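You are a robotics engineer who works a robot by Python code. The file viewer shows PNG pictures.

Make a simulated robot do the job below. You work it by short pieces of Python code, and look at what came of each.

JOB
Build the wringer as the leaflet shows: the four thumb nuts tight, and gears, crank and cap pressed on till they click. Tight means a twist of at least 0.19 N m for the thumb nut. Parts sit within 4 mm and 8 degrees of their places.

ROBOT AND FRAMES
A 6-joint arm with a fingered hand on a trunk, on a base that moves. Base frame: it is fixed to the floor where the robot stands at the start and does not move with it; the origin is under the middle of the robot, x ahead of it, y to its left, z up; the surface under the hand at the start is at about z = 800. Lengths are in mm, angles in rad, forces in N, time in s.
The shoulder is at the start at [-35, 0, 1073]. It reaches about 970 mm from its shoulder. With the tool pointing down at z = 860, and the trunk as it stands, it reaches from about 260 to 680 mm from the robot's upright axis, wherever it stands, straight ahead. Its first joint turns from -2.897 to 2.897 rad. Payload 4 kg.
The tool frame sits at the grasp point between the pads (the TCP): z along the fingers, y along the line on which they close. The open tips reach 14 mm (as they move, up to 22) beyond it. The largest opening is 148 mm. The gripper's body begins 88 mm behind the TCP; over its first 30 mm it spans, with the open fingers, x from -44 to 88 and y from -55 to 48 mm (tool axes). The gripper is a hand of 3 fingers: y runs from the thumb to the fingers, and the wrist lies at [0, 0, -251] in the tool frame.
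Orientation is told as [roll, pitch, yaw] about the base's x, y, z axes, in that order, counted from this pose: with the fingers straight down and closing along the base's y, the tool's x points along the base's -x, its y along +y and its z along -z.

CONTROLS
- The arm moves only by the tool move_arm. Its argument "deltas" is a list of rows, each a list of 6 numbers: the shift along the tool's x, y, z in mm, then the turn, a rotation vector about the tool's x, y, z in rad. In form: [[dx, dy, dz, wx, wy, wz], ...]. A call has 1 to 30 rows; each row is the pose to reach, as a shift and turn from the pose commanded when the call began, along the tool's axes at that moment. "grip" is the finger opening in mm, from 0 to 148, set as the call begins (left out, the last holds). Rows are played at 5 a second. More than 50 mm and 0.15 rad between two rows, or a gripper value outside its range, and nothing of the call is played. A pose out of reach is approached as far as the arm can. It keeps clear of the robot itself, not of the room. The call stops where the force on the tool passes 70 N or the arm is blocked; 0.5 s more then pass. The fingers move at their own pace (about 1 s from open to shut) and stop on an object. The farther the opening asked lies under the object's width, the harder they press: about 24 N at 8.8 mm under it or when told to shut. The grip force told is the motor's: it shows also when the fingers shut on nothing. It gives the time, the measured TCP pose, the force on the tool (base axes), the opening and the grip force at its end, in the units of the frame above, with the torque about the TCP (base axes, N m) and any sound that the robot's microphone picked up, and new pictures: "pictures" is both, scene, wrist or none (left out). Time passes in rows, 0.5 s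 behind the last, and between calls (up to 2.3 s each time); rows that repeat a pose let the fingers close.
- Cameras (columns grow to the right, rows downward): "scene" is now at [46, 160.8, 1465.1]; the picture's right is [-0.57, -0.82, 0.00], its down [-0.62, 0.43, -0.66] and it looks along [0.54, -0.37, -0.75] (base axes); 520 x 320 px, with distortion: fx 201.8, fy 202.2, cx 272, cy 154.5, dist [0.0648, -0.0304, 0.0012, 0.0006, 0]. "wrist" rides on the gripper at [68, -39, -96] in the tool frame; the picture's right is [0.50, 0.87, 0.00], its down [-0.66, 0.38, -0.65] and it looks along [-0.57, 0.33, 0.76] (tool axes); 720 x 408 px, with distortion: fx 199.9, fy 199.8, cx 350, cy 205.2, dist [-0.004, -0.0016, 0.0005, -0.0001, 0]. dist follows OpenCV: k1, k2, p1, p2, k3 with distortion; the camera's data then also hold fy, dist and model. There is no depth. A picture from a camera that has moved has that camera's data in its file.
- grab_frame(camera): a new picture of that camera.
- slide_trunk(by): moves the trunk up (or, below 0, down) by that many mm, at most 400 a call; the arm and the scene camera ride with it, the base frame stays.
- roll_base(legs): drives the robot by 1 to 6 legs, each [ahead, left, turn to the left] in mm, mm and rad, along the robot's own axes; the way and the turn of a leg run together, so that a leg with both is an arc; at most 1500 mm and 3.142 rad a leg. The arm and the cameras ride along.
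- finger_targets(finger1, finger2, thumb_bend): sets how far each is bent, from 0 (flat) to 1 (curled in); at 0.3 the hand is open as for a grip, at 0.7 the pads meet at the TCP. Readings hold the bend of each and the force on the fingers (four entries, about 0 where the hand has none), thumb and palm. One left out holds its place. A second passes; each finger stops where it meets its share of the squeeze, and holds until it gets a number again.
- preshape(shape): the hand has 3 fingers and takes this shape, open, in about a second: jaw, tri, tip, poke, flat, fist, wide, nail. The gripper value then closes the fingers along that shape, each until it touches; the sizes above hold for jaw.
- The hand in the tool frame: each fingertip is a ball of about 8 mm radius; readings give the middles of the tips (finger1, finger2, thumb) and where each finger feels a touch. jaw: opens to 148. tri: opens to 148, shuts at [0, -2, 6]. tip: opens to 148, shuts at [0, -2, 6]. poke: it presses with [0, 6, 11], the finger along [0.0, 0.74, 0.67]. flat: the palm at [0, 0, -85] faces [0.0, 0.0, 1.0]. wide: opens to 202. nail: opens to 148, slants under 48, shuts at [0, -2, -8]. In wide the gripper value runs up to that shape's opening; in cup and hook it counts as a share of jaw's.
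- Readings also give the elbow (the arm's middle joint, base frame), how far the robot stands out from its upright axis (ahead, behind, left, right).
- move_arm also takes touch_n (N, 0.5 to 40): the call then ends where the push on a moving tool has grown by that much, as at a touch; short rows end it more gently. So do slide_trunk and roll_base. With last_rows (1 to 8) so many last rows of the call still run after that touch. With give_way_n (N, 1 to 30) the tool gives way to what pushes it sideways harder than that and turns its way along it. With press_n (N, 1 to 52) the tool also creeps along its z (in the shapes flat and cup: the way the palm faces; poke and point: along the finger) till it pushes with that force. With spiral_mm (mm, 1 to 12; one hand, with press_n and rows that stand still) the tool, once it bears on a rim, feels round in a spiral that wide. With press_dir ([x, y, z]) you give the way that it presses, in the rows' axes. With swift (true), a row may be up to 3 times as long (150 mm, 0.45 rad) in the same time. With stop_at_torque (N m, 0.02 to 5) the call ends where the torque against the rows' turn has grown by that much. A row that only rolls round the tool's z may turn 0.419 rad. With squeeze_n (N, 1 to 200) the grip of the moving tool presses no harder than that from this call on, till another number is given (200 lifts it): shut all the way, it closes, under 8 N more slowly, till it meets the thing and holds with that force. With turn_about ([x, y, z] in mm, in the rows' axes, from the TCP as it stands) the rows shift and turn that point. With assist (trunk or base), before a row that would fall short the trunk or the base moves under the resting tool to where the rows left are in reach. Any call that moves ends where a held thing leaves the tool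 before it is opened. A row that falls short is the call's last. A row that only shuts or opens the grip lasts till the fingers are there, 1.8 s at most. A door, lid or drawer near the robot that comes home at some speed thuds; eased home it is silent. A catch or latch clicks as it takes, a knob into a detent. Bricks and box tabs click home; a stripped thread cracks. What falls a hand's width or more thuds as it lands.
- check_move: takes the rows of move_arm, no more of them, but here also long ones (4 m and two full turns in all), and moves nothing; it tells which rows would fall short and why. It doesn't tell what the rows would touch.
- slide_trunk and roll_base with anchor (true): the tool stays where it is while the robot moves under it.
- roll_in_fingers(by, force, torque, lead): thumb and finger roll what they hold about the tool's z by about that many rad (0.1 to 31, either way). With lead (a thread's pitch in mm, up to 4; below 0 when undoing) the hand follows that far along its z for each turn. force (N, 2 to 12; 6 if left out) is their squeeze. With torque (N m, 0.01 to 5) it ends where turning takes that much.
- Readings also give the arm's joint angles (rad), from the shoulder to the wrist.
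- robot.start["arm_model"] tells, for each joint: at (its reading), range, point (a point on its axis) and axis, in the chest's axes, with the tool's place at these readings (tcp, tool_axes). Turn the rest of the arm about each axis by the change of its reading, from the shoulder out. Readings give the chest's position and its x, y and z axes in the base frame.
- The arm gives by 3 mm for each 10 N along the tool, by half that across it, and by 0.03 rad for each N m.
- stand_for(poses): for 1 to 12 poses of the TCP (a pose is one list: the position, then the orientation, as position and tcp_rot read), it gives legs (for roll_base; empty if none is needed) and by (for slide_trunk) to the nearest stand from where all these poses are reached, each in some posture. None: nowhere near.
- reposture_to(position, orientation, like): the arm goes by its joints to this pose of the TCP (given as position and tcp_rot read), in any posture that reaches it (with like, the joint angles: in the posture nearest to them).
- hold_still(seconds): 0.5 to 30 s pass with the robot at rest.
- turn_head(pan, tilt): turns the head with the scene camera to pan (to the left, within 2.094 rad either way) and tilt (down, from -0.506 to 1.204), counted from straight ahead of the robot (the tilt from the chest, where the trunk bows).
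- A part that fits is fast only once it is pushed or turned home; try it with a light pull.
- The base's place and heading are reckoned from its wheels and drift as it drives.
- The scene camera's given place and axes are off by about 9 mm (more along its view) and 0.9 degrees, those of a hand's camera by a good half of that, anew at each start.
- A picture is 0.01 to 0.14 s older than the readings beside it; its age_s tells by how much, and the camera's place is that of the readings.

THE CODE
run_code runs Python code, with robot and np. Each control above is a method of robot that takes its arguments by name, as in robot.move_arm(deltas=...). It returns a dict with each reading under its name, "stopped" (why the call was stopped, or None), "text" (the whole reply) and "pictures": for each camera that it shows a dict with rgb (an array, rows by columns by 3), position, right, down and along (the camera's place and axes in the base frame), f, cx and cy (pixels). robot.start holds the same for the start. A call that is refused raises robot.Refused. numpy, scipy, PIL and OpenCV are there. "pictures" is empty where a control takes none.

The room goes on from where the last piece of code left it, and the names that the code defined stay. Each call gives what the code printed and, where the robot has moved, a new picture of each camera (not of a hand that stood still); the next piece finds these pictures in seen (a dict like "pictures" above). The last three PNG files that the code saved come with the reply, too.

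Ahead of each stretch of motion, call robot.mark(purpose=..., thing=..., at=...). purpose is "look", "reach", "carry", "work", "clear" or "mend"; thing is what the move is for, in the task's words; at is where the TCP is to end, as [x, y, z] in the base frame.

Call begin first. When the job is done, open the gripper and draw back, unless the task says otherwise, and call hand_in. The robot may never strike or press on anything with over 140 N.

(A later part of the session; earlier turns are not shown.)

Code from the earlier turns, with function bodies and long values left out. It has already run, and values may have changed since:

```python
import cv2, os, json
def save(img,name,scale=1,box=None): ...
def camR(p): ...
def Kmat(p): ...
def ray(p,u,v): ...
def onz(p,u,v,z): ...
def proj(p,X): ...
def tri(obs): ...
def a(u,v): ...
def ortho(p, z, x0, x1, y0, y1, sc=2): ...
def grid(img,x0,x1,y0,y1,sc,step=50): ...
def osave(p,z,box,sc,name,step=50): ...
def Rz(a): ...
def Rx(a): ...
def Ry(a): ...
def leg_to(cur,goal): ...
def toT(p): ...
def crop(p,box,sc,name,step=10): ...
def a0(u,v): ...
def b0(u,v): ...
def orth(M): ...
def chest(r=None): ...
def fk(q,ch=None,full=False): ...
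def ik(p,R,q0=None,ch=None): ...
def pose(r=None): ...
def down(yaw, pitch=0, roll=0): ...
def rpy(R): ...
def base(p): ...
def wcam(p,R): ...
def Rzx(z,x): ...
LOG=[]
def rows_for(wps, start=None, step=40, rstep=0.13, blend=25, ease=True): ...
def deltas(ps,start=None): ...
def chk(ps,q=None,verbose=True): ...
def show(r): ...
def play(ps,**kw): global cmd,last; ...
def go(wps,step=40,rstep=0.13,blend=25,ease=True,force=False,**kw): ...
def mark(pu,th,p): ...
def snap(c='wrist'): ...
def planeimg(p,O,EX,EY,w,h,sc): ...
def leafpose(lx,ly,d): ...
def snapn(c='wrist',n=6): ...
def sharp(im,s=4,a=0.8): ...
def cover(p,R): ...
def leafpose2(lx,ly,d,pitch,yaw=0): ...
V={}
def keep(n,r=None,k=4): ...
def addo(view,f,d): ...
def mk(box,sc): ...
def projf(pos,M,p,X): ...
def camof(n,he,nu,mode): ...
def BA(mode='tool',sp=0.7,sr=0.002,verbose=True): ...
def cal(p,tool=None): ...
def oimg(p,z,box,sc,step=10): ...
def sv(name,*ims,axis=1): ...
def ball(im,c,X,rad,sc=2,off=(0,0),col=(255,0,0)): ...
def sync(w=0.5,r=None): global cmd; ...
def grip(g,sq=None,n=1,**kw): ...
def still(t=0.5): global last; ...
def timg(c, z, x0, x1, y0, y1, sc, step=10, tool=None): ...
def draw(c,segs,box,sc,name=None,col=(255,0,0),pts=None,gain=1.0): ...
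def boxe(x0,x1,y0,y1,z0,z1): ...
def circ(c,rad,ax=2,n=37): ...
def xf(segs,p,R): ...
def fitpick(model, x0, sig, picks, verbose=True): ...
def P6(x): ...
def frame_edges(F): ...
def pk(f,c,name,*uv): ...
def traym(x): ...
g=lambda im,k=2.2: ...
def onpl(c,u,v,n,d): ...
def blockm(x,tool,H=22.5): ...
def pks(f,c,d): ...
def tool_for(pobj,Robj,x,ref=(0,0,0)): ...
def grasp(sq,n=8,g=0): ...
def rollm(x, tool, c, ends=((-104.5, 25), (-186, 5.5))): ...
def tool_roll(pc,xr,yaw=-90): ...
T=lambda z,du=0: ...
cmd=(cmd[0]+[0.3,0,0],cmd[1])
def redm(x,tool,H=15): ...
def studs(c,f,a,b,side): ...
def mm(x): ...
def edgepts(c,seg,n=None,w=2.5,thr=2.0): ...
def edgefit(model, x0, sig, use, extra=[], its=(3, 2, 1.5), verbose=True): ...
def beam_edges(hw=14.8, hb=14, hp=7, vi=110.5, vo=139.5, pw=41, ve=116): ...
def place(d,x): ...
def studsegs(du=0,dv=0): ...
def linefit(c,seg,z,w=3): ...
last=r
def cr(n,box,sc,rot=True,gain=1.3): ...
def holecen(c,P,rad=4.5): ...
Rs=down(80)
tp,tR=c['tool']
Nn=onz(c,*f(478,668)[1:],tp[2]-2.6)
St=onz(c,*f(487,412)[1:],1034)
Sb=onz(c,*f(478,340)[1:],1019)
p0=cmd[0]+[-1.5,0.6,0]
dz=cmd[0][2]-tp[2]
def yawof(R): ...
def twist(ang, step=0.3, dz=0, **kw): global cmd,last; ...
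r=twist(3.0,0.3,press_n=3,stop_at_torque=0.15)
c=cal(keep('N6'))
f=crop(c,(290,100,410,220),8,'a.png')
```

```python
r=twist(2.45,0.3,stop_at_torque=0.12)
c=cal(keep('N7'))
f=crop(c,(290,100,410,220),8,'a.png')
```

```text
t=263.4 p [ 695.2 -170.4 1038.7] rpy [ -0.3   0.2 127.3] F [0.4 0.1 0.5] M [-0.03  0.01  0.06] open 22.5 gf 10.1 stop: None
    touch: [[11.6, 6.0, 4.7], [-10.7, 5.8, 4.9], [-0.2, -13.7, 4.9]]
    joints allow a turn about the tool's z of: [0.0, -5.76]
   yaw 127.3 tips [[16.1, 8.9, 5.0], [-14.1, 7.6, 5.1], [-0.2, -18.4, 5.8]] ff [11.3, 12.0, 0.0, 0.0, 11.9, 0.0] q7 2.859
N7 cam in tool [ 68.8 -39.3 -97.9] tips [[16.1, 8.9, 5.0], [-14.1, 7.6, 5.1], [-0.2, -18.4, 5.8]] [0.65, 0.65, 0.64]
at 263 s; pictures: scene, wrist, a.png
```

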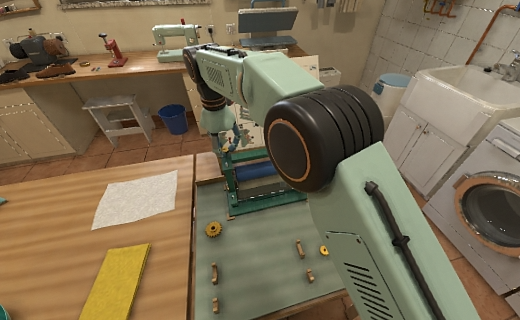

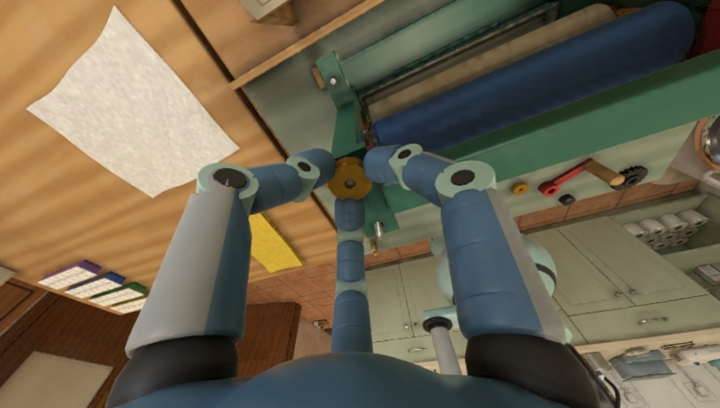

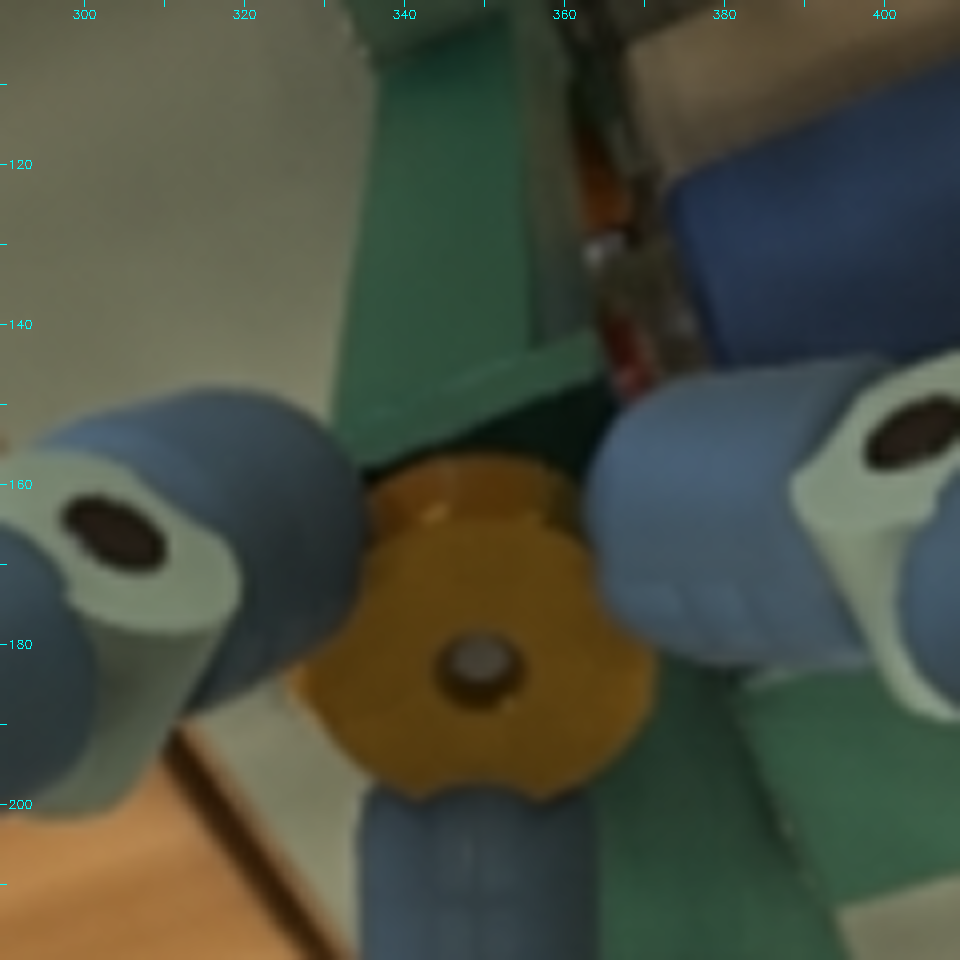

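```python
def rewind(ang,up=3.0,dn=2.0,g=36):
    # open, turn back by ang (counter-clockwise from above), ending `up-dn` higher
    global cmd,last
    n=int(np.ceil(ang/0.41));rows=[[0,0,0,0,0,0]]
    for k in range(1,n+1): rows.append([0,0,-(up if k<n else up-dn),0,0,-ang*k/n])
    rows=[[0,0,0,0,0,0],[0,0,-up*.6,0,0,0]]+rows[1:]
    p0,R0_=cmd
    r=robot.move_arm(deltas=rows,grip=g);last=r;LOG.append(r);show(r)
    cmd=pose(r) if r['stopped'] else (p0-R0_[:,2]*(up-dn),R0_@Rz(-ang))
    print('   yaw %.1f'%yawof(pose(r)[1]),'tips',r['fingertips'],'q7',r['joint angles'][6]);return r
try:
    r=rewind(5.6)
except robot.Refused as e:
    print('refused',e)
keep('N8')
f=crop(V['N8'],(290,100,410,220),8,'a.png')
```

```text
t=267.7 p [ 695.2 -169.3 1042.4] rpy [-0.3  0.1 88.6] F [-0.   1.7  4. ] M [-0.03  0.04 -0.06] open 33.9 gf 0.2 stop: None
    touch: [[17.7, 14.3, 12.4], -, -]
    joints allow a turn about the tool's z of: [5.76, -0.175]
   yaw 88.6 tips [[18.9, 11.9, 4.2], [-22.3, 13.2, 5.9], [-0.2, -25.8, 6.3]] q7 -2.749
N8 cam in tool [ 69.3 -37.8 -95.5] tips [[18.9, 11.9, 4.2], [-22.3, 13.2, 5.9], [-0.2, -25.8, 6.3]] [0.63, 0.6, 0.61]
at 268 s; pictures: scene, wrist, a.png
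```

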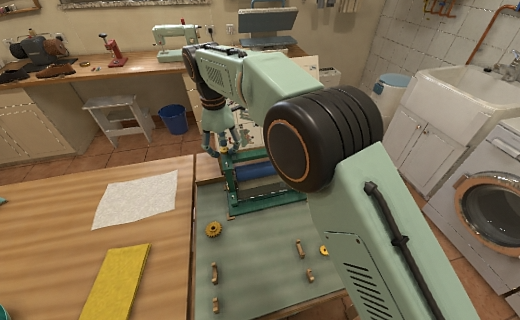

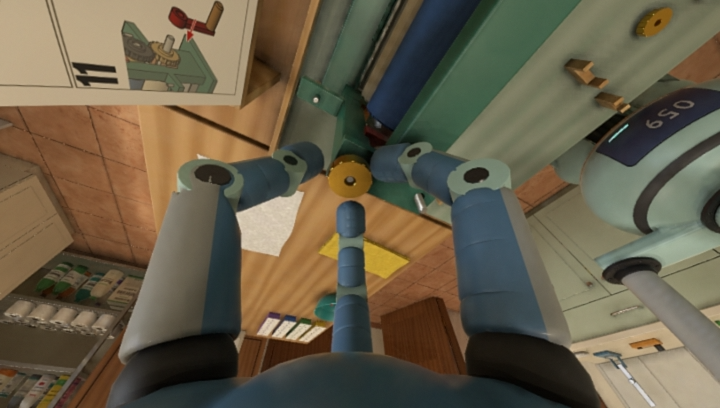

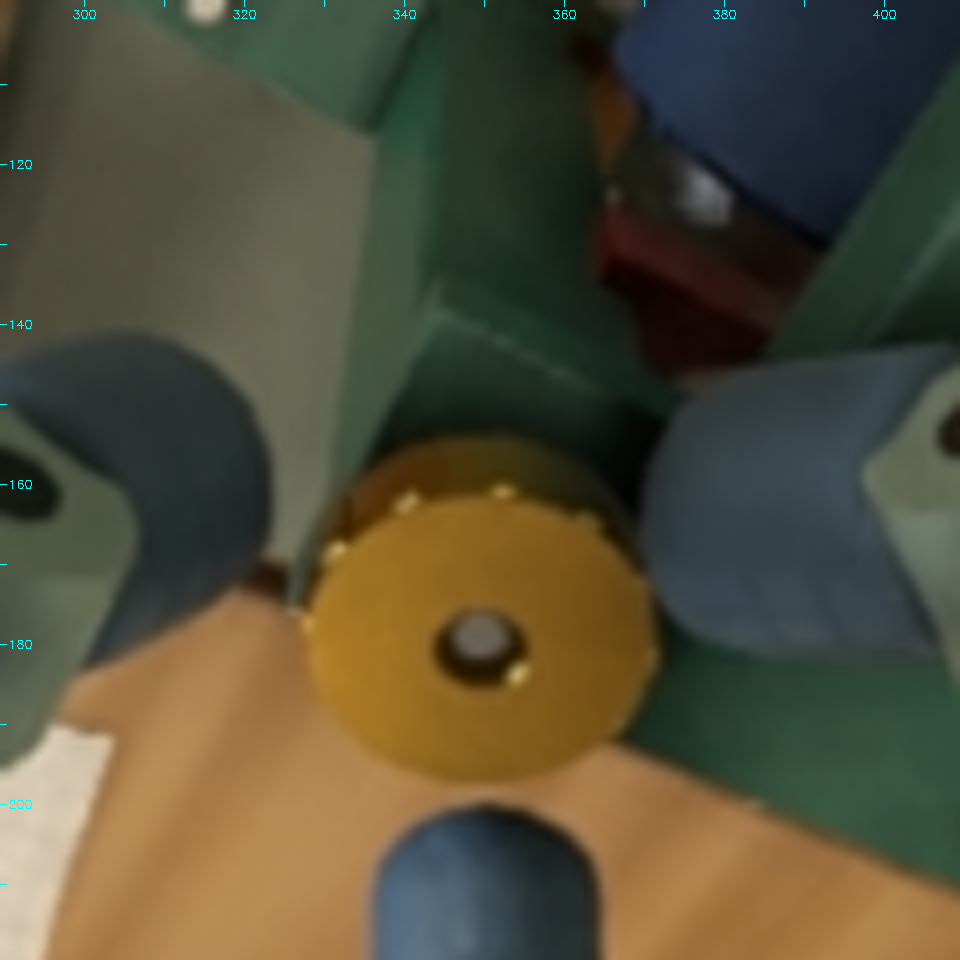

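```python
c6=cal(V['N6']);c7=cal(V['N7']);c8=cal(V['N8']);c4=cal(V['N4'])
def beamsegs(z0=1011.5,hb=14,u=668.2,v=-295.4):
    s=boxe(u-15,u+15,v-109.3,v+109.3,z0+hb,z0+hb)
    for sg in(-1,1):
        s+=boxe(u-41.4,u+41.4,v+sg*109.3,v+sg*140.3,z0,z0+7)
        for su in(-1,1): s.append(circ((u+su*29.2,v+sg*125,z0+7),3.8))
    return s
sv('a.png',draw(c6,beamsegs()+studsegs(-.3),(225,80,385,200),5,None,gain=1.8),draw(c6,[],(225,80,385,200),5,None,gain=1.8))
sv('b.png',draw(c4,beamsegs()+studsegs(-.3),(320,60,480,180),5,None,gain=1.8),draw(c7,beamsegs()+studsegs(-.3),(320,120,480,240),5,None,gain=1.8))
```

```text
at 268 s; pictures: a.png, b.png
```

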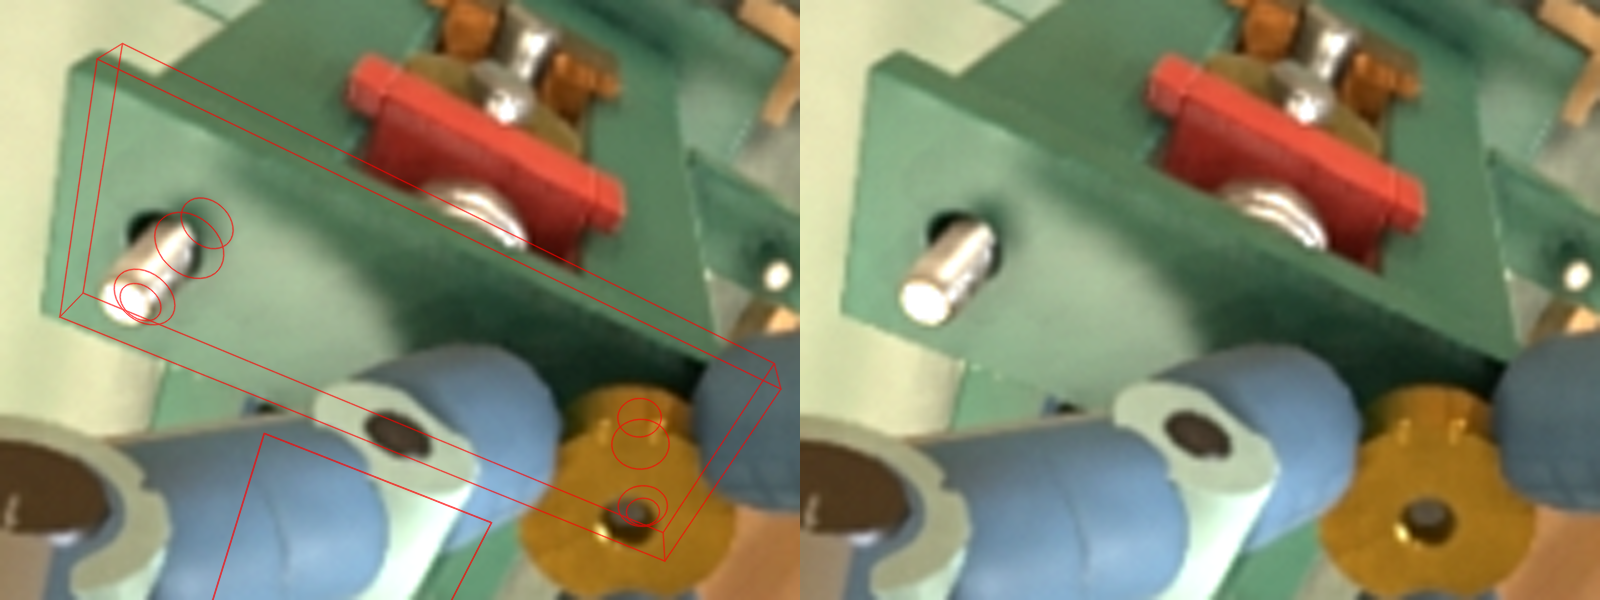

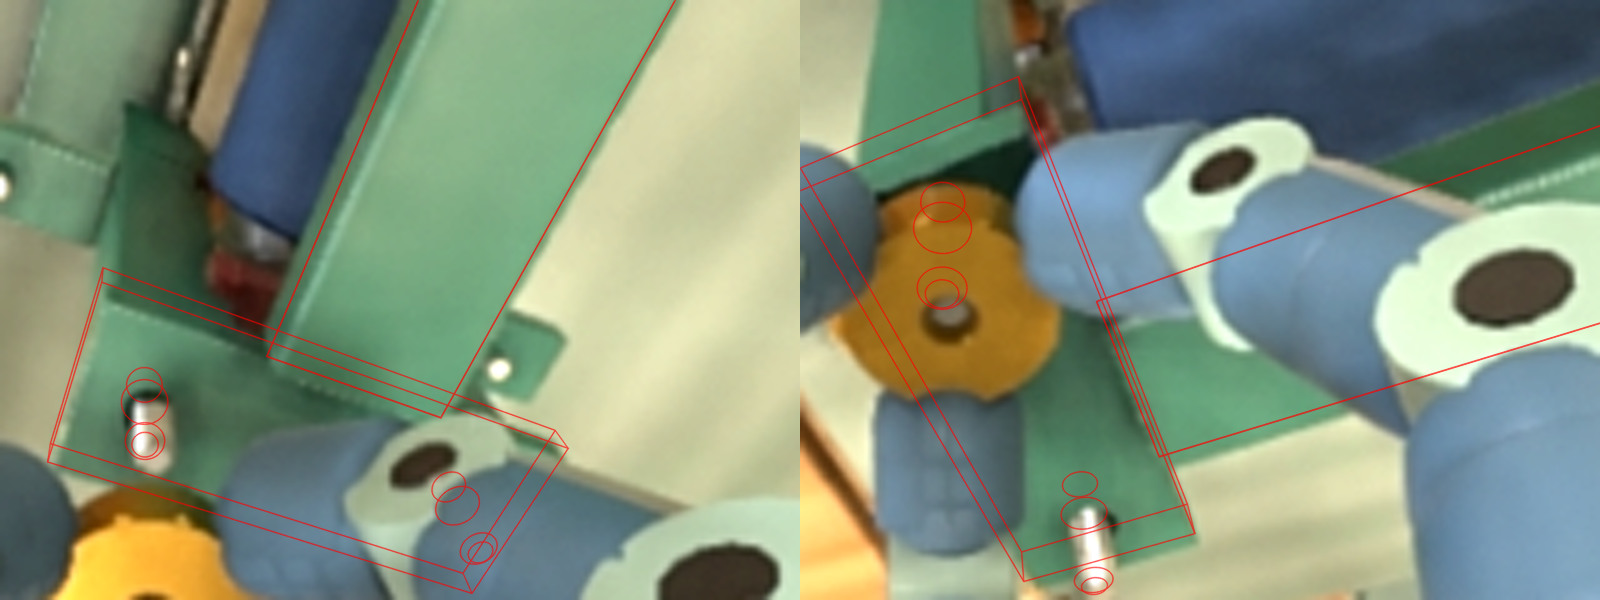

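```python
r=grip(0,10,n=4)
r=twist(5.5,0.22,dz=0.8,stop_at_torque=0.11)
c=cal(keep('N9'))
f=crop(c,(290,100,410,220),8,'a.png')
```

```text
t=269.5 p [ 695.4 -170.5 1040.7] rpy [-0.3  0.1 88.2] F [-0.5 -1.4  1. ] M [-0.02 -0.    0.01] open 21.6 gf 9.8 stop: None
    mean force: [-0.17, -0.08, 2.1]
    touch: [[11.0, 6.5, 4.9], [-11.4, 5.8, 6.1], [0.3, -13.7, 5.8]]
    joints allow a turn about the tool's z of: [5.76, -0.175]
   tips [[15.3, 8.8, 4.0], [-14.3, 8.6, 5.7], [-0.4, -18.4, 5.9]] ff [9.7, 8.4, 0.0, 0.1, 9.2, 0.1] [0.65, 0.65, 0.64]
t=275.3 p [ 696.3 -170.5 1039.9] rpy [  0.1  -0.1 133. ] F [-0.  -3.1  2.5] M [0.01 0.06 0.07] open 22.8 gf 10.0 stop: None
    touch: [[9.5, 6.7, 5.3], [-10.9, 5.1, 5.6], [-0.4, -12.6, 5.1]]
    joints allow a turn about the tool's z of: [0.175, -5.76]
   yaw 133.0 tips [[14.8, 10.2, 5.2], [-14.3, 8.6, 5.7], [0.1, -18.3, 4.2]] ff [10.1, 9.8, 0.0, 0.0, 9.0, 0.0] q7 2.754
N9 cam in tool [ 69.2 -38.3 -95. ] tips [[14.8, 10.2, 5.2], [-14.3, 8.6, 5.7], [0.1, -18.3, 4.2]] [0.65, 0.65, 0.64]
at 275 s; pictures: scene, wrist, a.png
```

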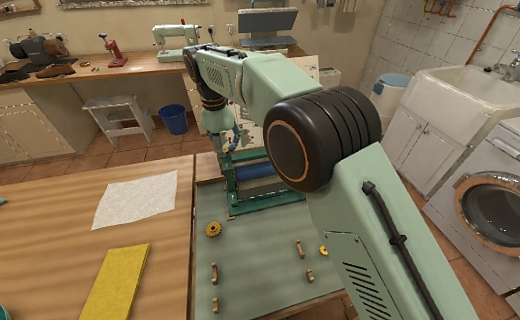

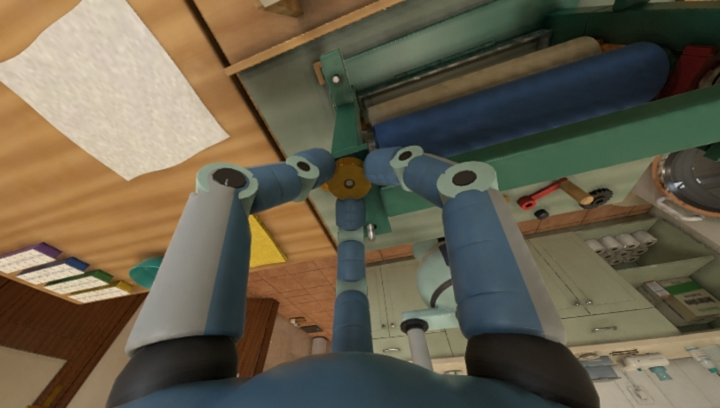

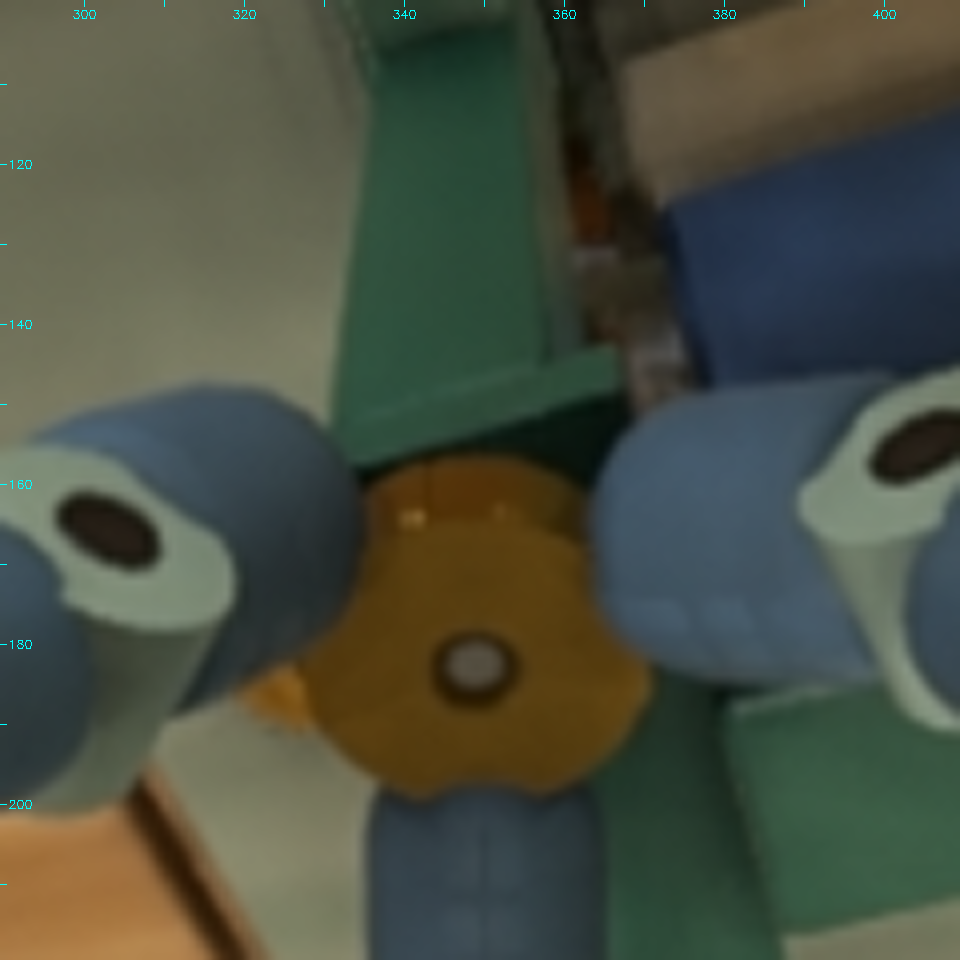

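```python
def rewind(ang,up=5.0,dn=5.0,g=34):
    global cmd,last
    n=int(np.ceil(ang/0.41));rows=[[0,0,0,0,0,0],[0,0,-up*.7,0,0,0]]
    for k in range(1,n+1): rows.append([0,0,-up,0,0,-ang*k/n])
    rows.append([0,0,-(up-dn),0,0,-ang])
    p0,R0_=cmd
    r=robot.move_arm(deltas=rows,grip=g);last=r;LOG.append(r);show(r)
    cmd=pose(r) if r['stopped'] else (p0-R0_[:,2]*(up-dn),R0_@Rz(-ang))
    print('   yaw %.1f'%yawof(pose(r)[1]),'tips',r['fingertips'],'q7',r['joint angles'][6]);return r
r=rewind(4.75)
r=grip(0,10,n=3)
r=twist(4.75,0.22,dz=0.4,stop_at_torque=0.11)
r=still(0.5)
c=cal(keep('N10'))
f=crop(c,(290,100,410,220),8,'a.png')
```

```text
t=279.3 p [ 696.5 -169.3 1039.7] rpy [-0.1 -0.1 45.5] F [-0.1  0.6  0.1] M [-0.02 -0.02  0.04] open 34.6 gf 0.1 stop: None
    joints allow a turn about the tool's z of: [4.887, -0.873]
   yaw 45.5 tips [[21.7, 11.8, 6.3], [-21.8, 12.0, 6.0], [0.0, -23.8, 5.9]] q7 -2.0
t=280.7 p [ 696.6 -169.5 1039.7] rpy [-0.1 -0.2 45.3] F [ 0.7 -0.3 -0.9] M [-0.02 -0.02 -0.01] open 21.9 gf 8.4 stop: None
    mean force: [-0.04, 0.02, 0.22]
    touch: [[11.3, 7.2, 4.6], [-10.3, 6.1, 6.5], [-0.5, -13.1, 5.9]]
    joints allow a turn about the tool's z of: [4.887, -0.873]
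   tips [[16.1, 9.4, 5.2], [-14.5, 9.3, 6.0], [-0.3, -17.2, 6.7]] ff [7.5, 7.6, 0.0, 0.0, 7.4, 0.1] [0.65, 0.65, 0.64]
t=282.7 p [ 695.2 -169.9 1039.7] rpy [  0.2  -0.4 -34. ] F [-2.6 -0.4  1.6] M [-0.02  0.08 -0.13] open 22.0 gf 10.0 stop: stopped in row 8: the torque grew by the amount asked; the commanded pose is now the measured one
    touch: [[10.5, 6.8, 6.5], [-12.2, 4.6, 6.2], [0.9, -15.9, 7.0]]
    joints allow a turn about the tool's z of: [3.491, -2.269]
    stopped in row 8: the torque grew by the amount asked; the commanded pose is now the measured one
   yaw -34.0 tips [[15.4, 9.5, 5.6], [-16.2, 6.8, 5.3], [0.4, -18.3, 4.9]] ff [7.6, 9.1, 0.0, 0.0, 26.8, 0.0] q7 -0.611
t=283.2 p [ 695.3 -169.9 1039.7] rpy [  0.1  -0.2 -34.1] F [-2.9  0.3  1. ] M [-0.06  0.07 -0.14] open 21.9 gf 9.8 stop: None
    mean force: [-2.72, -0.42, 0.64]
    touch: [[11.2, 7.0, 5.7], [-11.1, 5.0, 5.8], [0.4, -15.8, 7.4]]
   tips [[15.4, 9.5, 5.6], [-16.3, 7.7, 5.3], [0.4, -18.3, 4.9]] ff [8.3, 8.9, 0.0, 0.1, 25.6, 0.0] [0.65, 0.65, 0.64]
N10 cam in tool [ 67.7 -40.5 -96. ] tips [[15.4, 9.5, 5.6], [-16.3, 7.7, 5.3], [0.4, -18.3, 4.9]] [0.65, 0.65, 0.64]
at 283 s; pictures: scene, wrist, a.png
```

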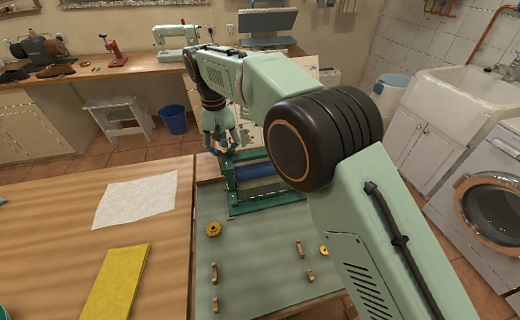

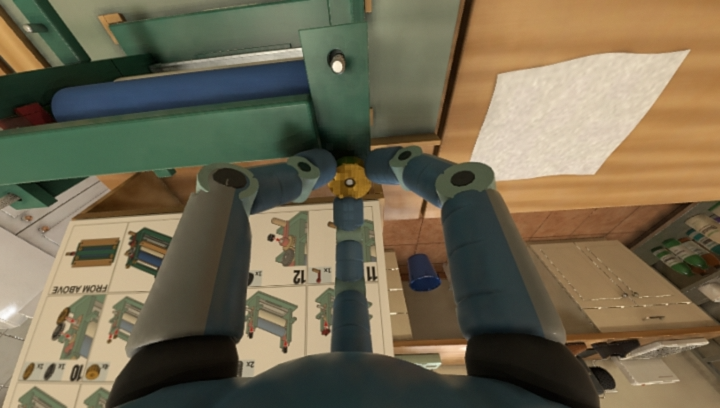

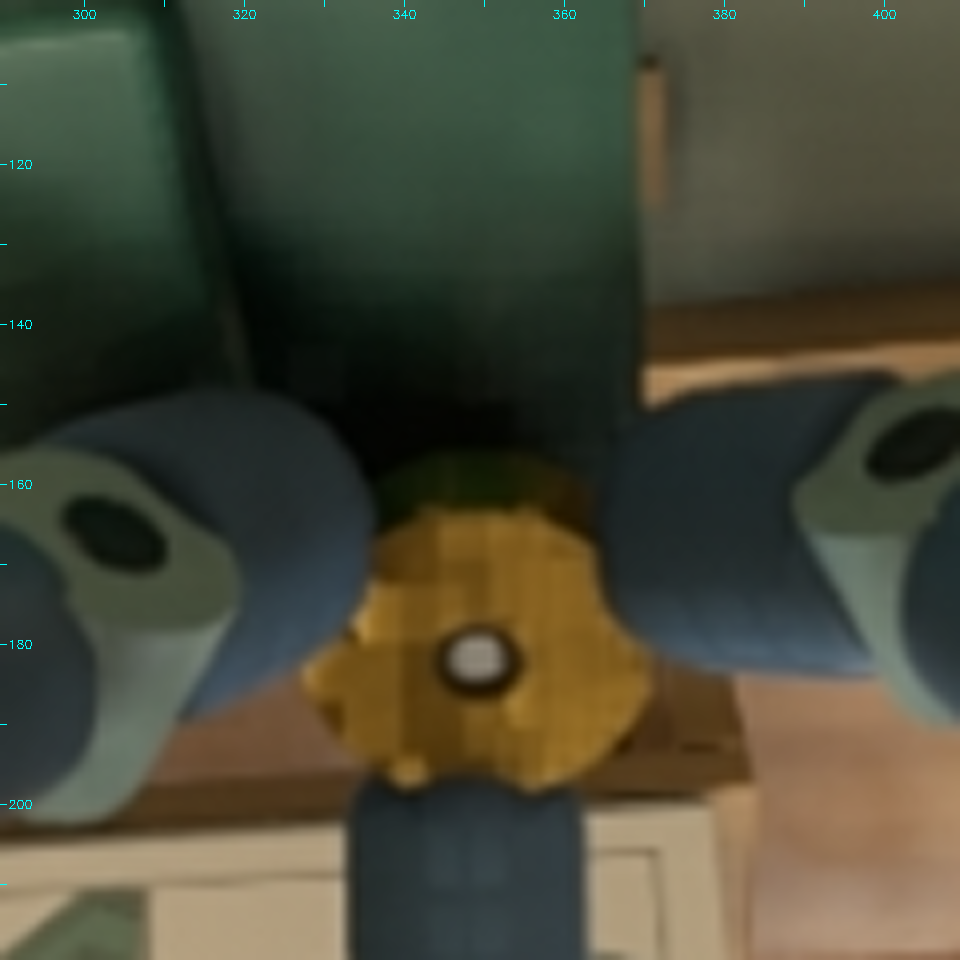

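```python
pc,Rc=cmd
r=play([(pc+[0.8,0,1.5],Rc),(pc+[0.8,0,2.7],Rc)],grip=30)
print(r['fingertips'],r['finger forces'])
r=grip(0,10,n=3)
r=twist(3.35,0.22,dz=0,stop_at_torque=0.11)
r=still(0.5)
c=cal(keep('N11'))
f=crop(c,(290,100,410,220),8,'a.png')
```

```text
t=284.0 p [ 697.1 -170.1 1042.1] rpy [  0.3  -0.5 -33.8] F [ 0.3  0.4 -0.6] M [0.02 0.02 0.02] open 28.2 gf 0.1 stop: None
    joints allow a turn about the tool's z of: [3.491, -2.269]
[[17.7, 11.2, 5.9], [-19.0, 8.0, 5.8], [0.7, -21.2, 5.1]] [0.1, 0.0, 0.1, 0.0, 0.3, 0.0]
t=285.3 p [ 696.8 -169.9 1041.9] rpy [  0.2  -0.3 -34. ] F [-1.4 -0.1 -0.4] M [0.03 0.   0.02] open 20.9 gf 8.0 stop: None
    mean force: [-0.03, 0.03, 0.37]
    touch: [[12.3, 6.7, 5.7], [-9.8, 4.9, 6.3], [0.6, -13.2, 6.1]]
    joints allow a turn about the tool's z of: [3.491, -2.269]
   tips [[15.6, 9.9, 5.9], [-14.2, 8.1, 4.6], [0.5, -18.6, 6.0]] ff [7.1, 6.1, 0.0, 0.1, 7.2, 0.1] [0.64, 0.66, 0.64]
t=289.0 p [ 694.5 -170.  1042.8] rpy [  0.    0.2 133.9] F [-4.9  0.4 -0.2] M [0.05 0.07 0.02] open 21.6 gf 9.7 stop: None
    touch: [[10.6, 6.5, 5.6], [-10.7, 6.3, 5.4], [0.1, -13.1, 6.0]]
    joints allow a turn about the tool's z of: [0.175, -5.76]
   yaw 133.9 tips [[14.7, 10.2, 6.1], [-15.5, 8.7, 6.1], [0.1, -18.7, 4.3]] ff [9.6, 11.0, 0.0, 0.0, 8.4, 0.0] q7 2.74
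t=289.5 p [ 694.5 -170.  1042.8] rpy [  0.    0.2 133.8] F [-6.   1.4  0.2] M [0.   0.08 0.01] open 21.6 gf 9.7 stop: None
    mean force: [-5.25, -0.72, 0.14]
    touch: [[10.3, 7.3, 6.3], [-11.8, 6.6, 6.0], [-0.4, -12.3, 6.0]]
   tips [[14.7, 10.2, 6.1], [-15.5, 8.7, 6.1], [0.1, -18.7, 4.3]] ff [9.6, 11.0, 0.1, 0.0, 8.6, 0.0] [0.65, 0.65, 0.64]
N11 cam in tool [ 69.5 -39.2 -94.7] tips [[14.7, 10.2, 6.1], [-15.5, 8.7, 6.1], [0.1, -18.7, 4.3]] [0.65, 0.65, 0.64]
at 289 s; pictures: scene, wrist, a.png
```

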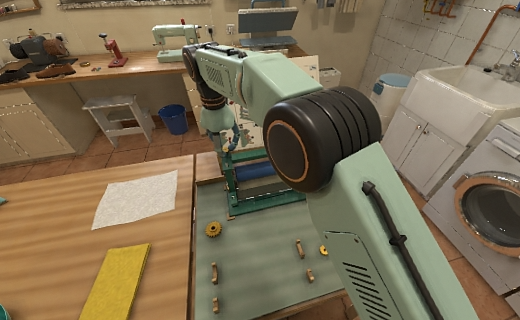

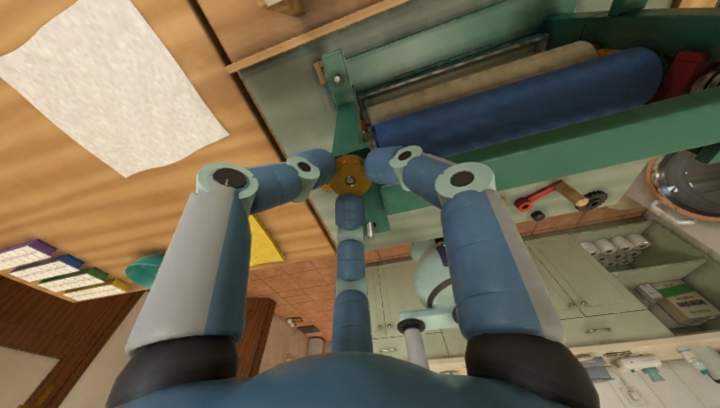

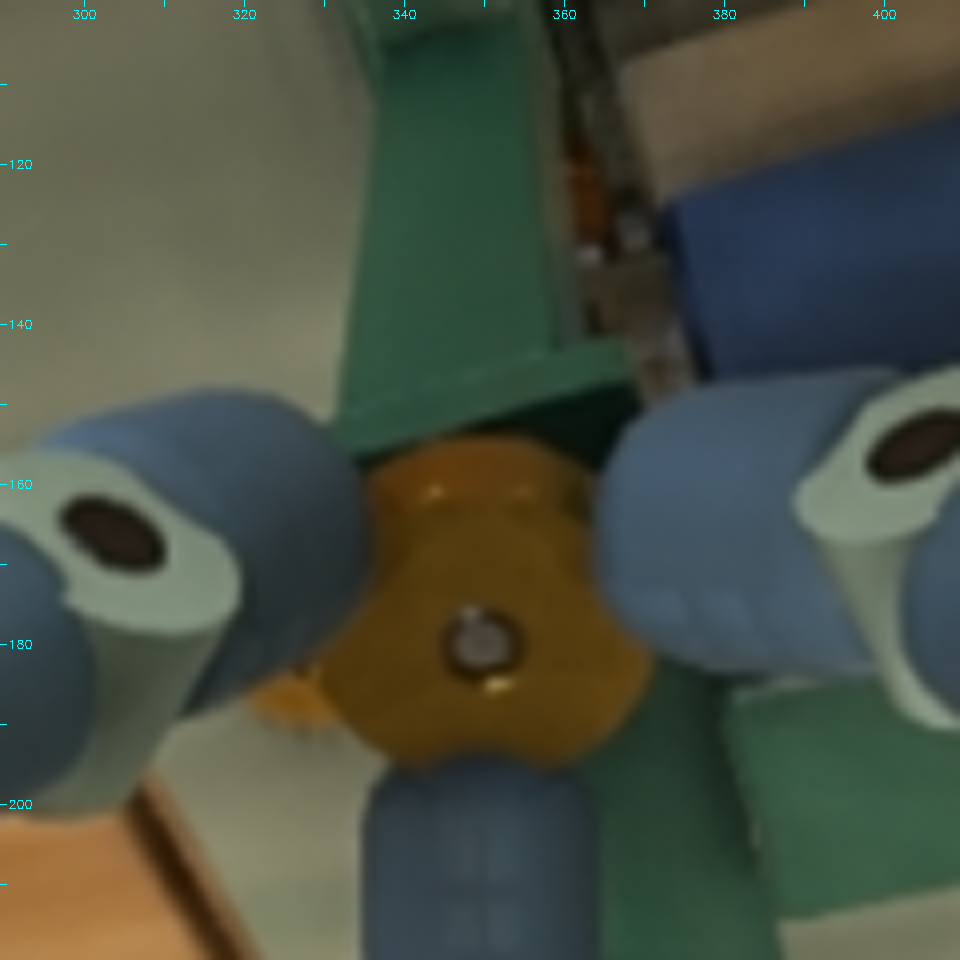

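```python
def rewind(ang,up=4.0,dn=4.0,g=32,sh=(0,0,0)):
    global cmd,last
    p0,R0_=cmd;s_=R0_.T@np.array(sh,float)
    n=int(np.ceil(ang/0.41));rows=[[0,0,0,0,0,0],[s_[0],s_[1],s_[2]-up*.7,0,0,0]]
    for k in range(1,n+1): rows.append([s_[0],s_[1],s_[2]-up,0,0,-ang*k/n])
    rows.append([s_[0],s_[1],s_[2]-(up-dn),0,0,-ang])
    r=robot.move_arm(deltas=rows,grip=g);last=r;LOG.append(r);show(r)
    cmd=pose(r) if r['stopped'] else (p0+sh-R0_[:,2]*(up-dn),R0_@Rz(-ang))
    print('   yaw %.1f'%yawof(pose(r)[1]),'tips',r['fingertips'],'q7',r['joint angles'][6]);return r
r=rewind(4.75,sh=(-1.6,0,0))
r=grip(0,10,n=3)
r=twist(4.75,0.22,dz=0,stop_at_torque=0.11)
r=still(0.5)
c=cal(keep('N12'))
f=crop(c,(290,100,410,220),8,'a.png')
```

```text
t=294.0 p [ 695.3 -170.9 1041.4] rpy [-0.3 -0.2 46.5] F [0.3 0.2 0.4] M [-0.01  0.    0.01] open 32.1 gf 0.1 stop: None
    joints allow a turn about the tool's z of: [4.887, -0.873]
   yaw 46.5 tips [[21.3, 12.4, 5.8], [-19.9, 12.7, 6.1], [-0.5, -24.3, 5.8]] q7 -2.014
t=295.4 p [ 695.2 -170.5 1040.9] rpy [-0.3 -0.2 46.5] F [-1.4 -0.7 -0.3] M [0.01 0.01 0.  ] open 21.9 gf 10.1 stop: None
    mean force: [-0.3, 0.3, 0.04]
    touch: [[11.5, 5.4, 5.8], [-10.6, 6.2, 6.4], [0.3, -12.7, 6.3]]
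    joints allow a turn about the tool's z of: [4.887, -0.873]
   tips [[16.1, 9.1, 6.5], [-15.8, 9.3, 6.4], [0.1, -18.1, 5.0]] ff [9.3, 9.4, 0.0, 0.1, 7.7, 0.0] [0.65, 0.65, 0.64]
t=300.2 p [ 695.2 -170.6 1040.9] rpy [ -0.1   0.3 134. ] F [-0.9 -0.1  0. ] M [0.02 0.04 0.04] open 21.7 gf 10.3 stop: None
    touch: [[11.4, 5.8, 6.8], [-10.4, 5.7, 5.9], [0.7, -12.3, 5.6]]
    joints allow a turn about the tool's z of: [0.175, -5.76]
   yaw 134.0 tips [[14.6, 9.4, 5.9], [-15.8, 9.3, 6.4], [0.1, -18.1, 5.0]] ff [8.8, 9.4, 0.1, 0.0, 7.3, 0.0] q7 2.74
t=300.7 p [ 695.2 -170.5 1040.9] rpy [ -0.1   0.3 134.1] F [-0.3 -1.1 -0.1] M [0.05 0.05 0.01] open 21.7 gf 9.8 stop: None
    mean force: [-0.67, -0.13, 0.61]
    touch: [[10.7, 5.8, 5.9], [-10.8, 6.2, 5.6], [-0.6, -13.0, 6.3]]
   tips [[14.6, 9.4, 5.9], [-15.8, 9.3, 6.4], [0.1, -18.1, 5.0]] ff [8.8, 9.5, 0.0, 0.0, 7.1, 0.1] [0.65, 0.65, 0.64]
N12 cam in tool [ 68.8 -39.9 -96.4] tips [[14.6, 9.4, 5.9], [-15.8, 9.3, 6.4], [0.1, -18.1, 5.0]] [0.65, 0.65, 0.64]
at 301 s; pictures: scene, wrist, a.png
```

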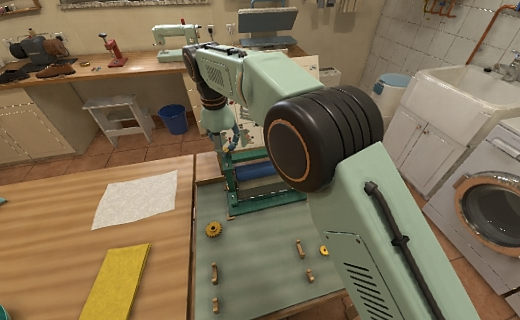

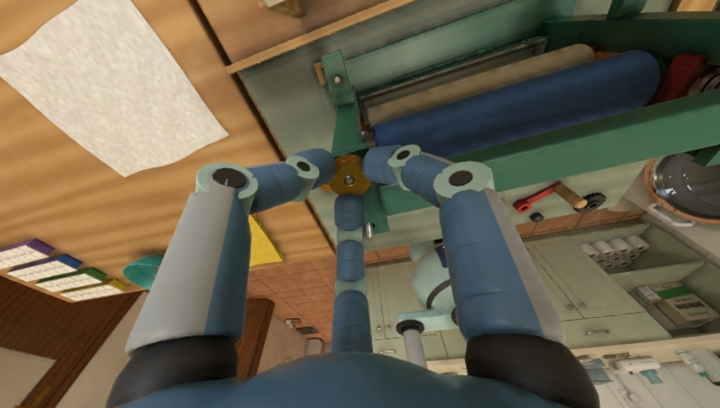

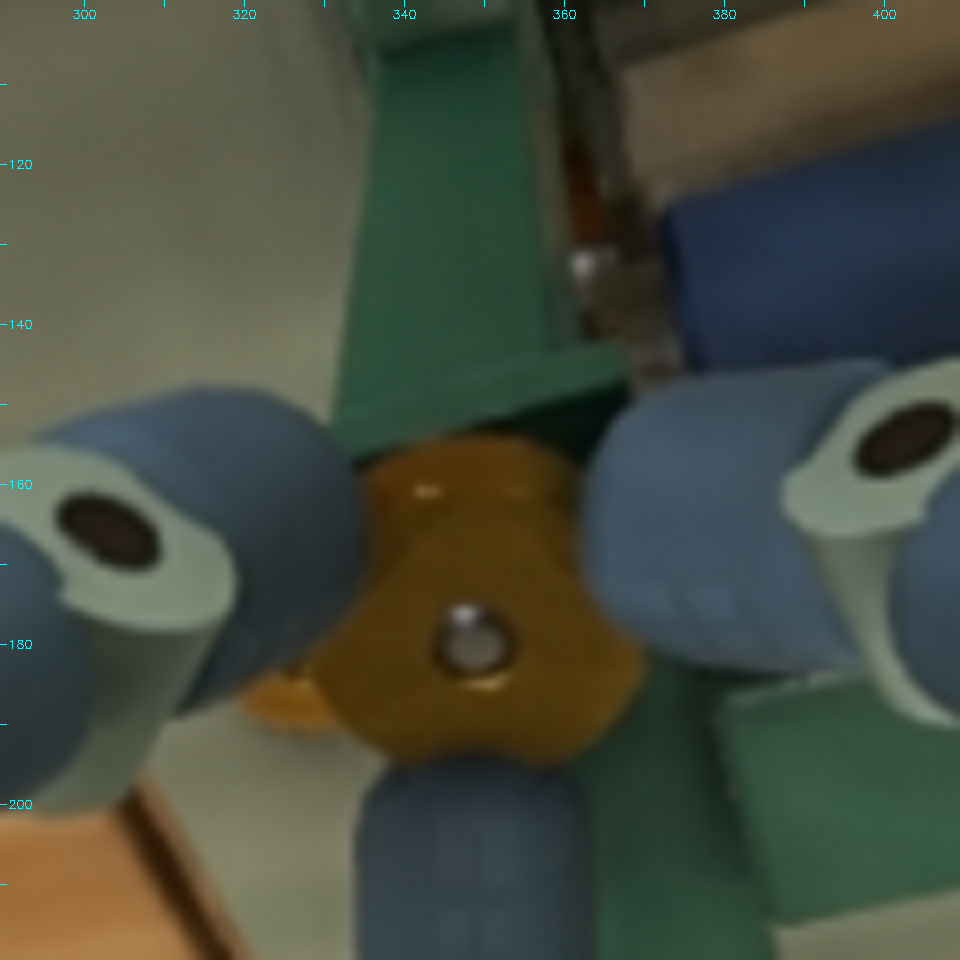

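```python
r=rewind(4.75,sh=(0,0,0))
r=grip(0,10,n=3)
r=twist(4.75,0.22,dz=0,stop_at_torque=0.11)
r=still(0.5)
c=cal(keep('N13'))
f=crop(c,(290,100,410,220),8,'a.png')
sv('b.png',*[cv2.resize(np.clip(V[n]['rgb'][150:205,325:375]*1.8,0,255).astype(np.uint8),None,fx=6,fy=6,interpolation=cv2.INTER_CUBIC) for n in ('N7','N9','N11','N12','N13')])
```

```text
t=304.8 p [ 695.7 -170.6 1042. ] rpy [-0.2 -0.5 46.6] F [ 0.5 -0.1  0.2] M [ 0.02  0.03 -0.02] open 31.4 gf 0.1 stop: None
    joints allow a turn about the tool's z of: [4.887, -0.873]
   yaw 46.6 tips [[20.8, 11.8, 5.7], [-21.4, 12.2, 6.4], [0.5, -24.0, 6.2]] q7 -2.019
t=306.2 p [ 695.7 -170.8 1041.6] rpy [-0.2 -0.3 46.4] F [-1.4 -0.   0.1] M [ 0.02 -0.02 -0.03] open 20.6 gf 9.9 stop: None
    mean force: [-0.13, -0.41, 0.12]
    touch: [[10.8, 6.0, 5.4], [-10.7, 6.9, 5.4], [-0.4, -11.9, 5.8]]
    joints allow a turn about the tool's z of: [4.887, -0.873]
   tips [[15.9, 9.5, 6.2], [-15.7, 8.8, 6.2], [0.5, -17.3, 6.2]] ff [9.6, 9.0, 0.1, 0.0, 8.7, 0.0] [0.65, 0.65, 0.64]
t=311.0 p [ 695.7 -170.4 1042. ] rpy [ -0.2   0.4 134.1] F [ 0.2 -0.1 -0.7] M [0.02 0.02 0.  ] open 20.6 gf 9.6 stop: None
    touch: [[10.7, 6.2, 7.2], [-11.0, 5.5, 6.9], [0.0, -13.6, 6.9]]
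    joints allow a turn about the tool's z of: [0.175, -5.76]
   yaw 134.1 tips [[15.9, 9.5, 6.2], [-15.7, 8.8, 6.2], [0.5, -17.3, 6.2]] ff [9.0, 9.0, 0.0, 0.0, 8.4, 0.0] q7 2.738
t=311.5 p [ 695.7 -170.4 1042. ] rpy [ -0.2   0.2 134.4] F [-1.1 -0.5  0. ] M [ 0.03 -0.02  0.03] open 20.6 gf 10.1 stop: None
    mean force: [-0.6, 0.13, 0.13]
    touch: [[11.5, 5.4, 6.9], [-11.2, 6.0, 6.1], [-0.6, -13.0, 7.4]]
   tips [[15.9, 9.5, 6.2], [-15.7, 8.8, 6.2], [0.5, -17.3, 6.2]] ff [8.9, 9.0, 0.0, 0.0, 8.4, 0.0] [0.65, 0.65, 0.64]
N13 cam in tool [ 68.2 -39.4 -95.2] tips [[15.9, 9.5, 6.2], [-15.7, 8.8, 6.2], [0.5, -17.3, 6.2]] [0.65, 0.65, 0.64]
at 311 s; pictures: scene, wrist, a.png, b.png
```

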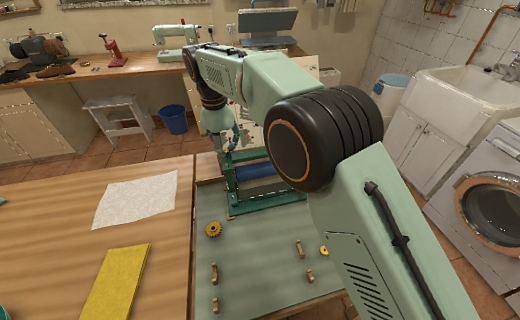

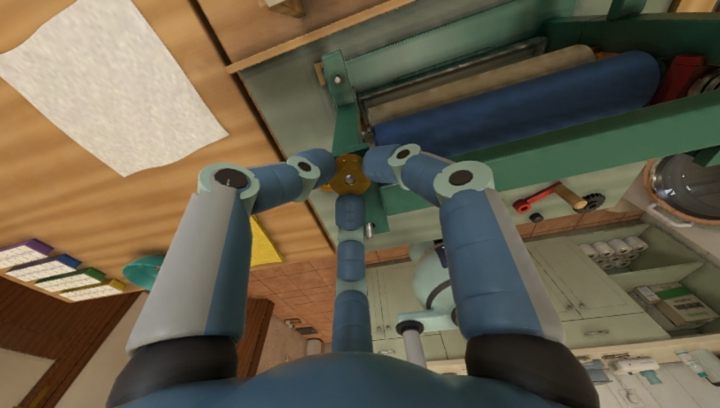

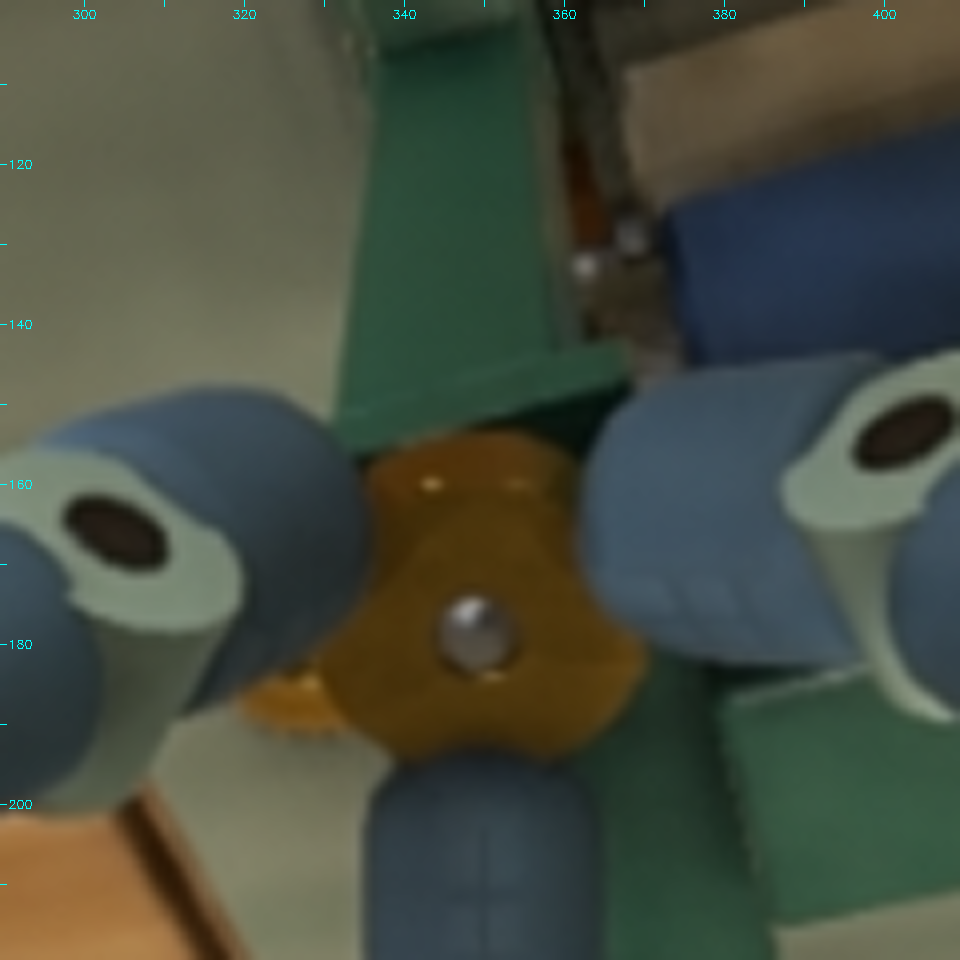

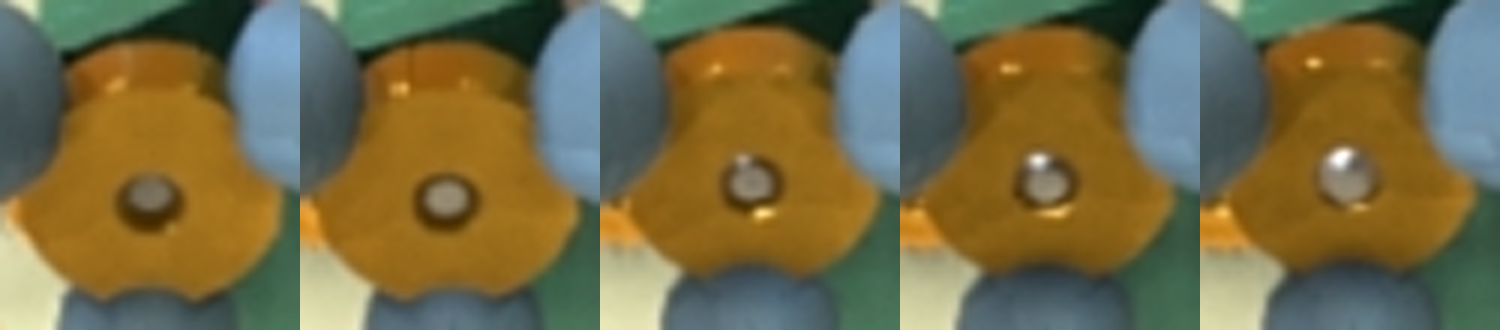

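```python
r=rewind(4.75,sh=(0,0,0))
r=grip(0,10,n=3)
r=twist(4.75,0.22,dz=0,stop_at_torque=0.11)
r=still(0.5)
c=cal(keep('N14'))
f=crop(c,(290,100,410,220),8,'a.png')
```

```text
t=315.6 p [ 695.6 -172.2 1043.1] rpy [-0.3 -0.2 46.3] F [-0.1  0.6  0.2] M [-0.02  0.02 -0.01] open 31.8 gf 0.0 stop: None
    joints allow a turn about the tool's z of: [4.887, -0.873]
   yaw 46.3 tips [[21.3, 11.6, 6.6], [-21.7, 11.8, 5.4], [0.4, -24.3, 5.6]] q7 -2.012
t=317.3 p [ 694.7 -170.6 1045.6] rpy [-0.3 -0.3 46.3] F [-1.3  2.2  7.9] M [0.01 0.01 0.  ] open 19.3 gf 10.1 stop: None
    mean force: [-0.68, 0.52, 3.05]
    touch: [[10.8, 5.3, 12.2], [-10.1, 7.0, 12.8], [-0.4, -12.2, 12.2]]
    joints allow a turn about the tool's z of: [4.887, -0.873]
   tips [[11.8, 6.5, 4.2], [-13.2, 7.9, 3.5], [0.7, -12.2, 3.1]] ff [9.7, 9.2, 0.0, 0.0, 8.0, 0.0] [0.67, 0.67, 0.65]
t=319.6 p [ 695.1 -170.8 1046.5] rpy [  0.3  -0.5 -49.5] F [0.3 2.5 0.3] M [0.01 0.03 0.01] open 19.8 gf 9.7 stop: stopped in row 9: the torque grew by the amount asked; the commanded pose is now the measured one
    touch: [[10.4, 7.3, 13.6], [-11.9, 5.3, 12.7], [1.1, -13.1, 12.2]]
    joints allow a turn about the tool's z of: [3.316, -2.618]
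    stopped in row 9: the torque grew by the amount asked; the commanded pose is now the measured one
   yaw -49.5 tips [[13.8, 4.3, 3.8], [-12.2, 8.7, 4.4], [1.0, -13.2, 3.5]] ff [5.8, 7.6, 0.1, 0.1, 7.0, 0.0] q7 -0.339
t=320.1 p [ 695.1 -170.8 1046.5] rpy [  0.3  -0.4 -49.6] F [0.7 2.2 0.2] M [0.02 0.03 0.05] open 19.8 gf 10.3 stop: None
    mean force: [-0.52, 2.17, 1.4]
    touch: [[11.5, 6.9, 13.1], [-11.7, 5.1, 13.2], [1.3, -12.8, 11.9]]
   tips [[13.8, 4.3, 3.8], [-12.2, 8.7, 4.4], [1.0, -13.2, 3.5]] ff [6.0, 7.5, 0.1, 0.1, 7.3, 0.0] [0.67, 0.67, 0.65]
N14 cam in tool [ 68.4 -38.8 -94.5] tips [[13.8, 4.3, 3.8], [-12.2, 8.7, 4.4], [1.0, -13.2, 3.5]] [0.67, 0.67, 0.65]
at 320 s; pictures: scene, wrist, a.png
```

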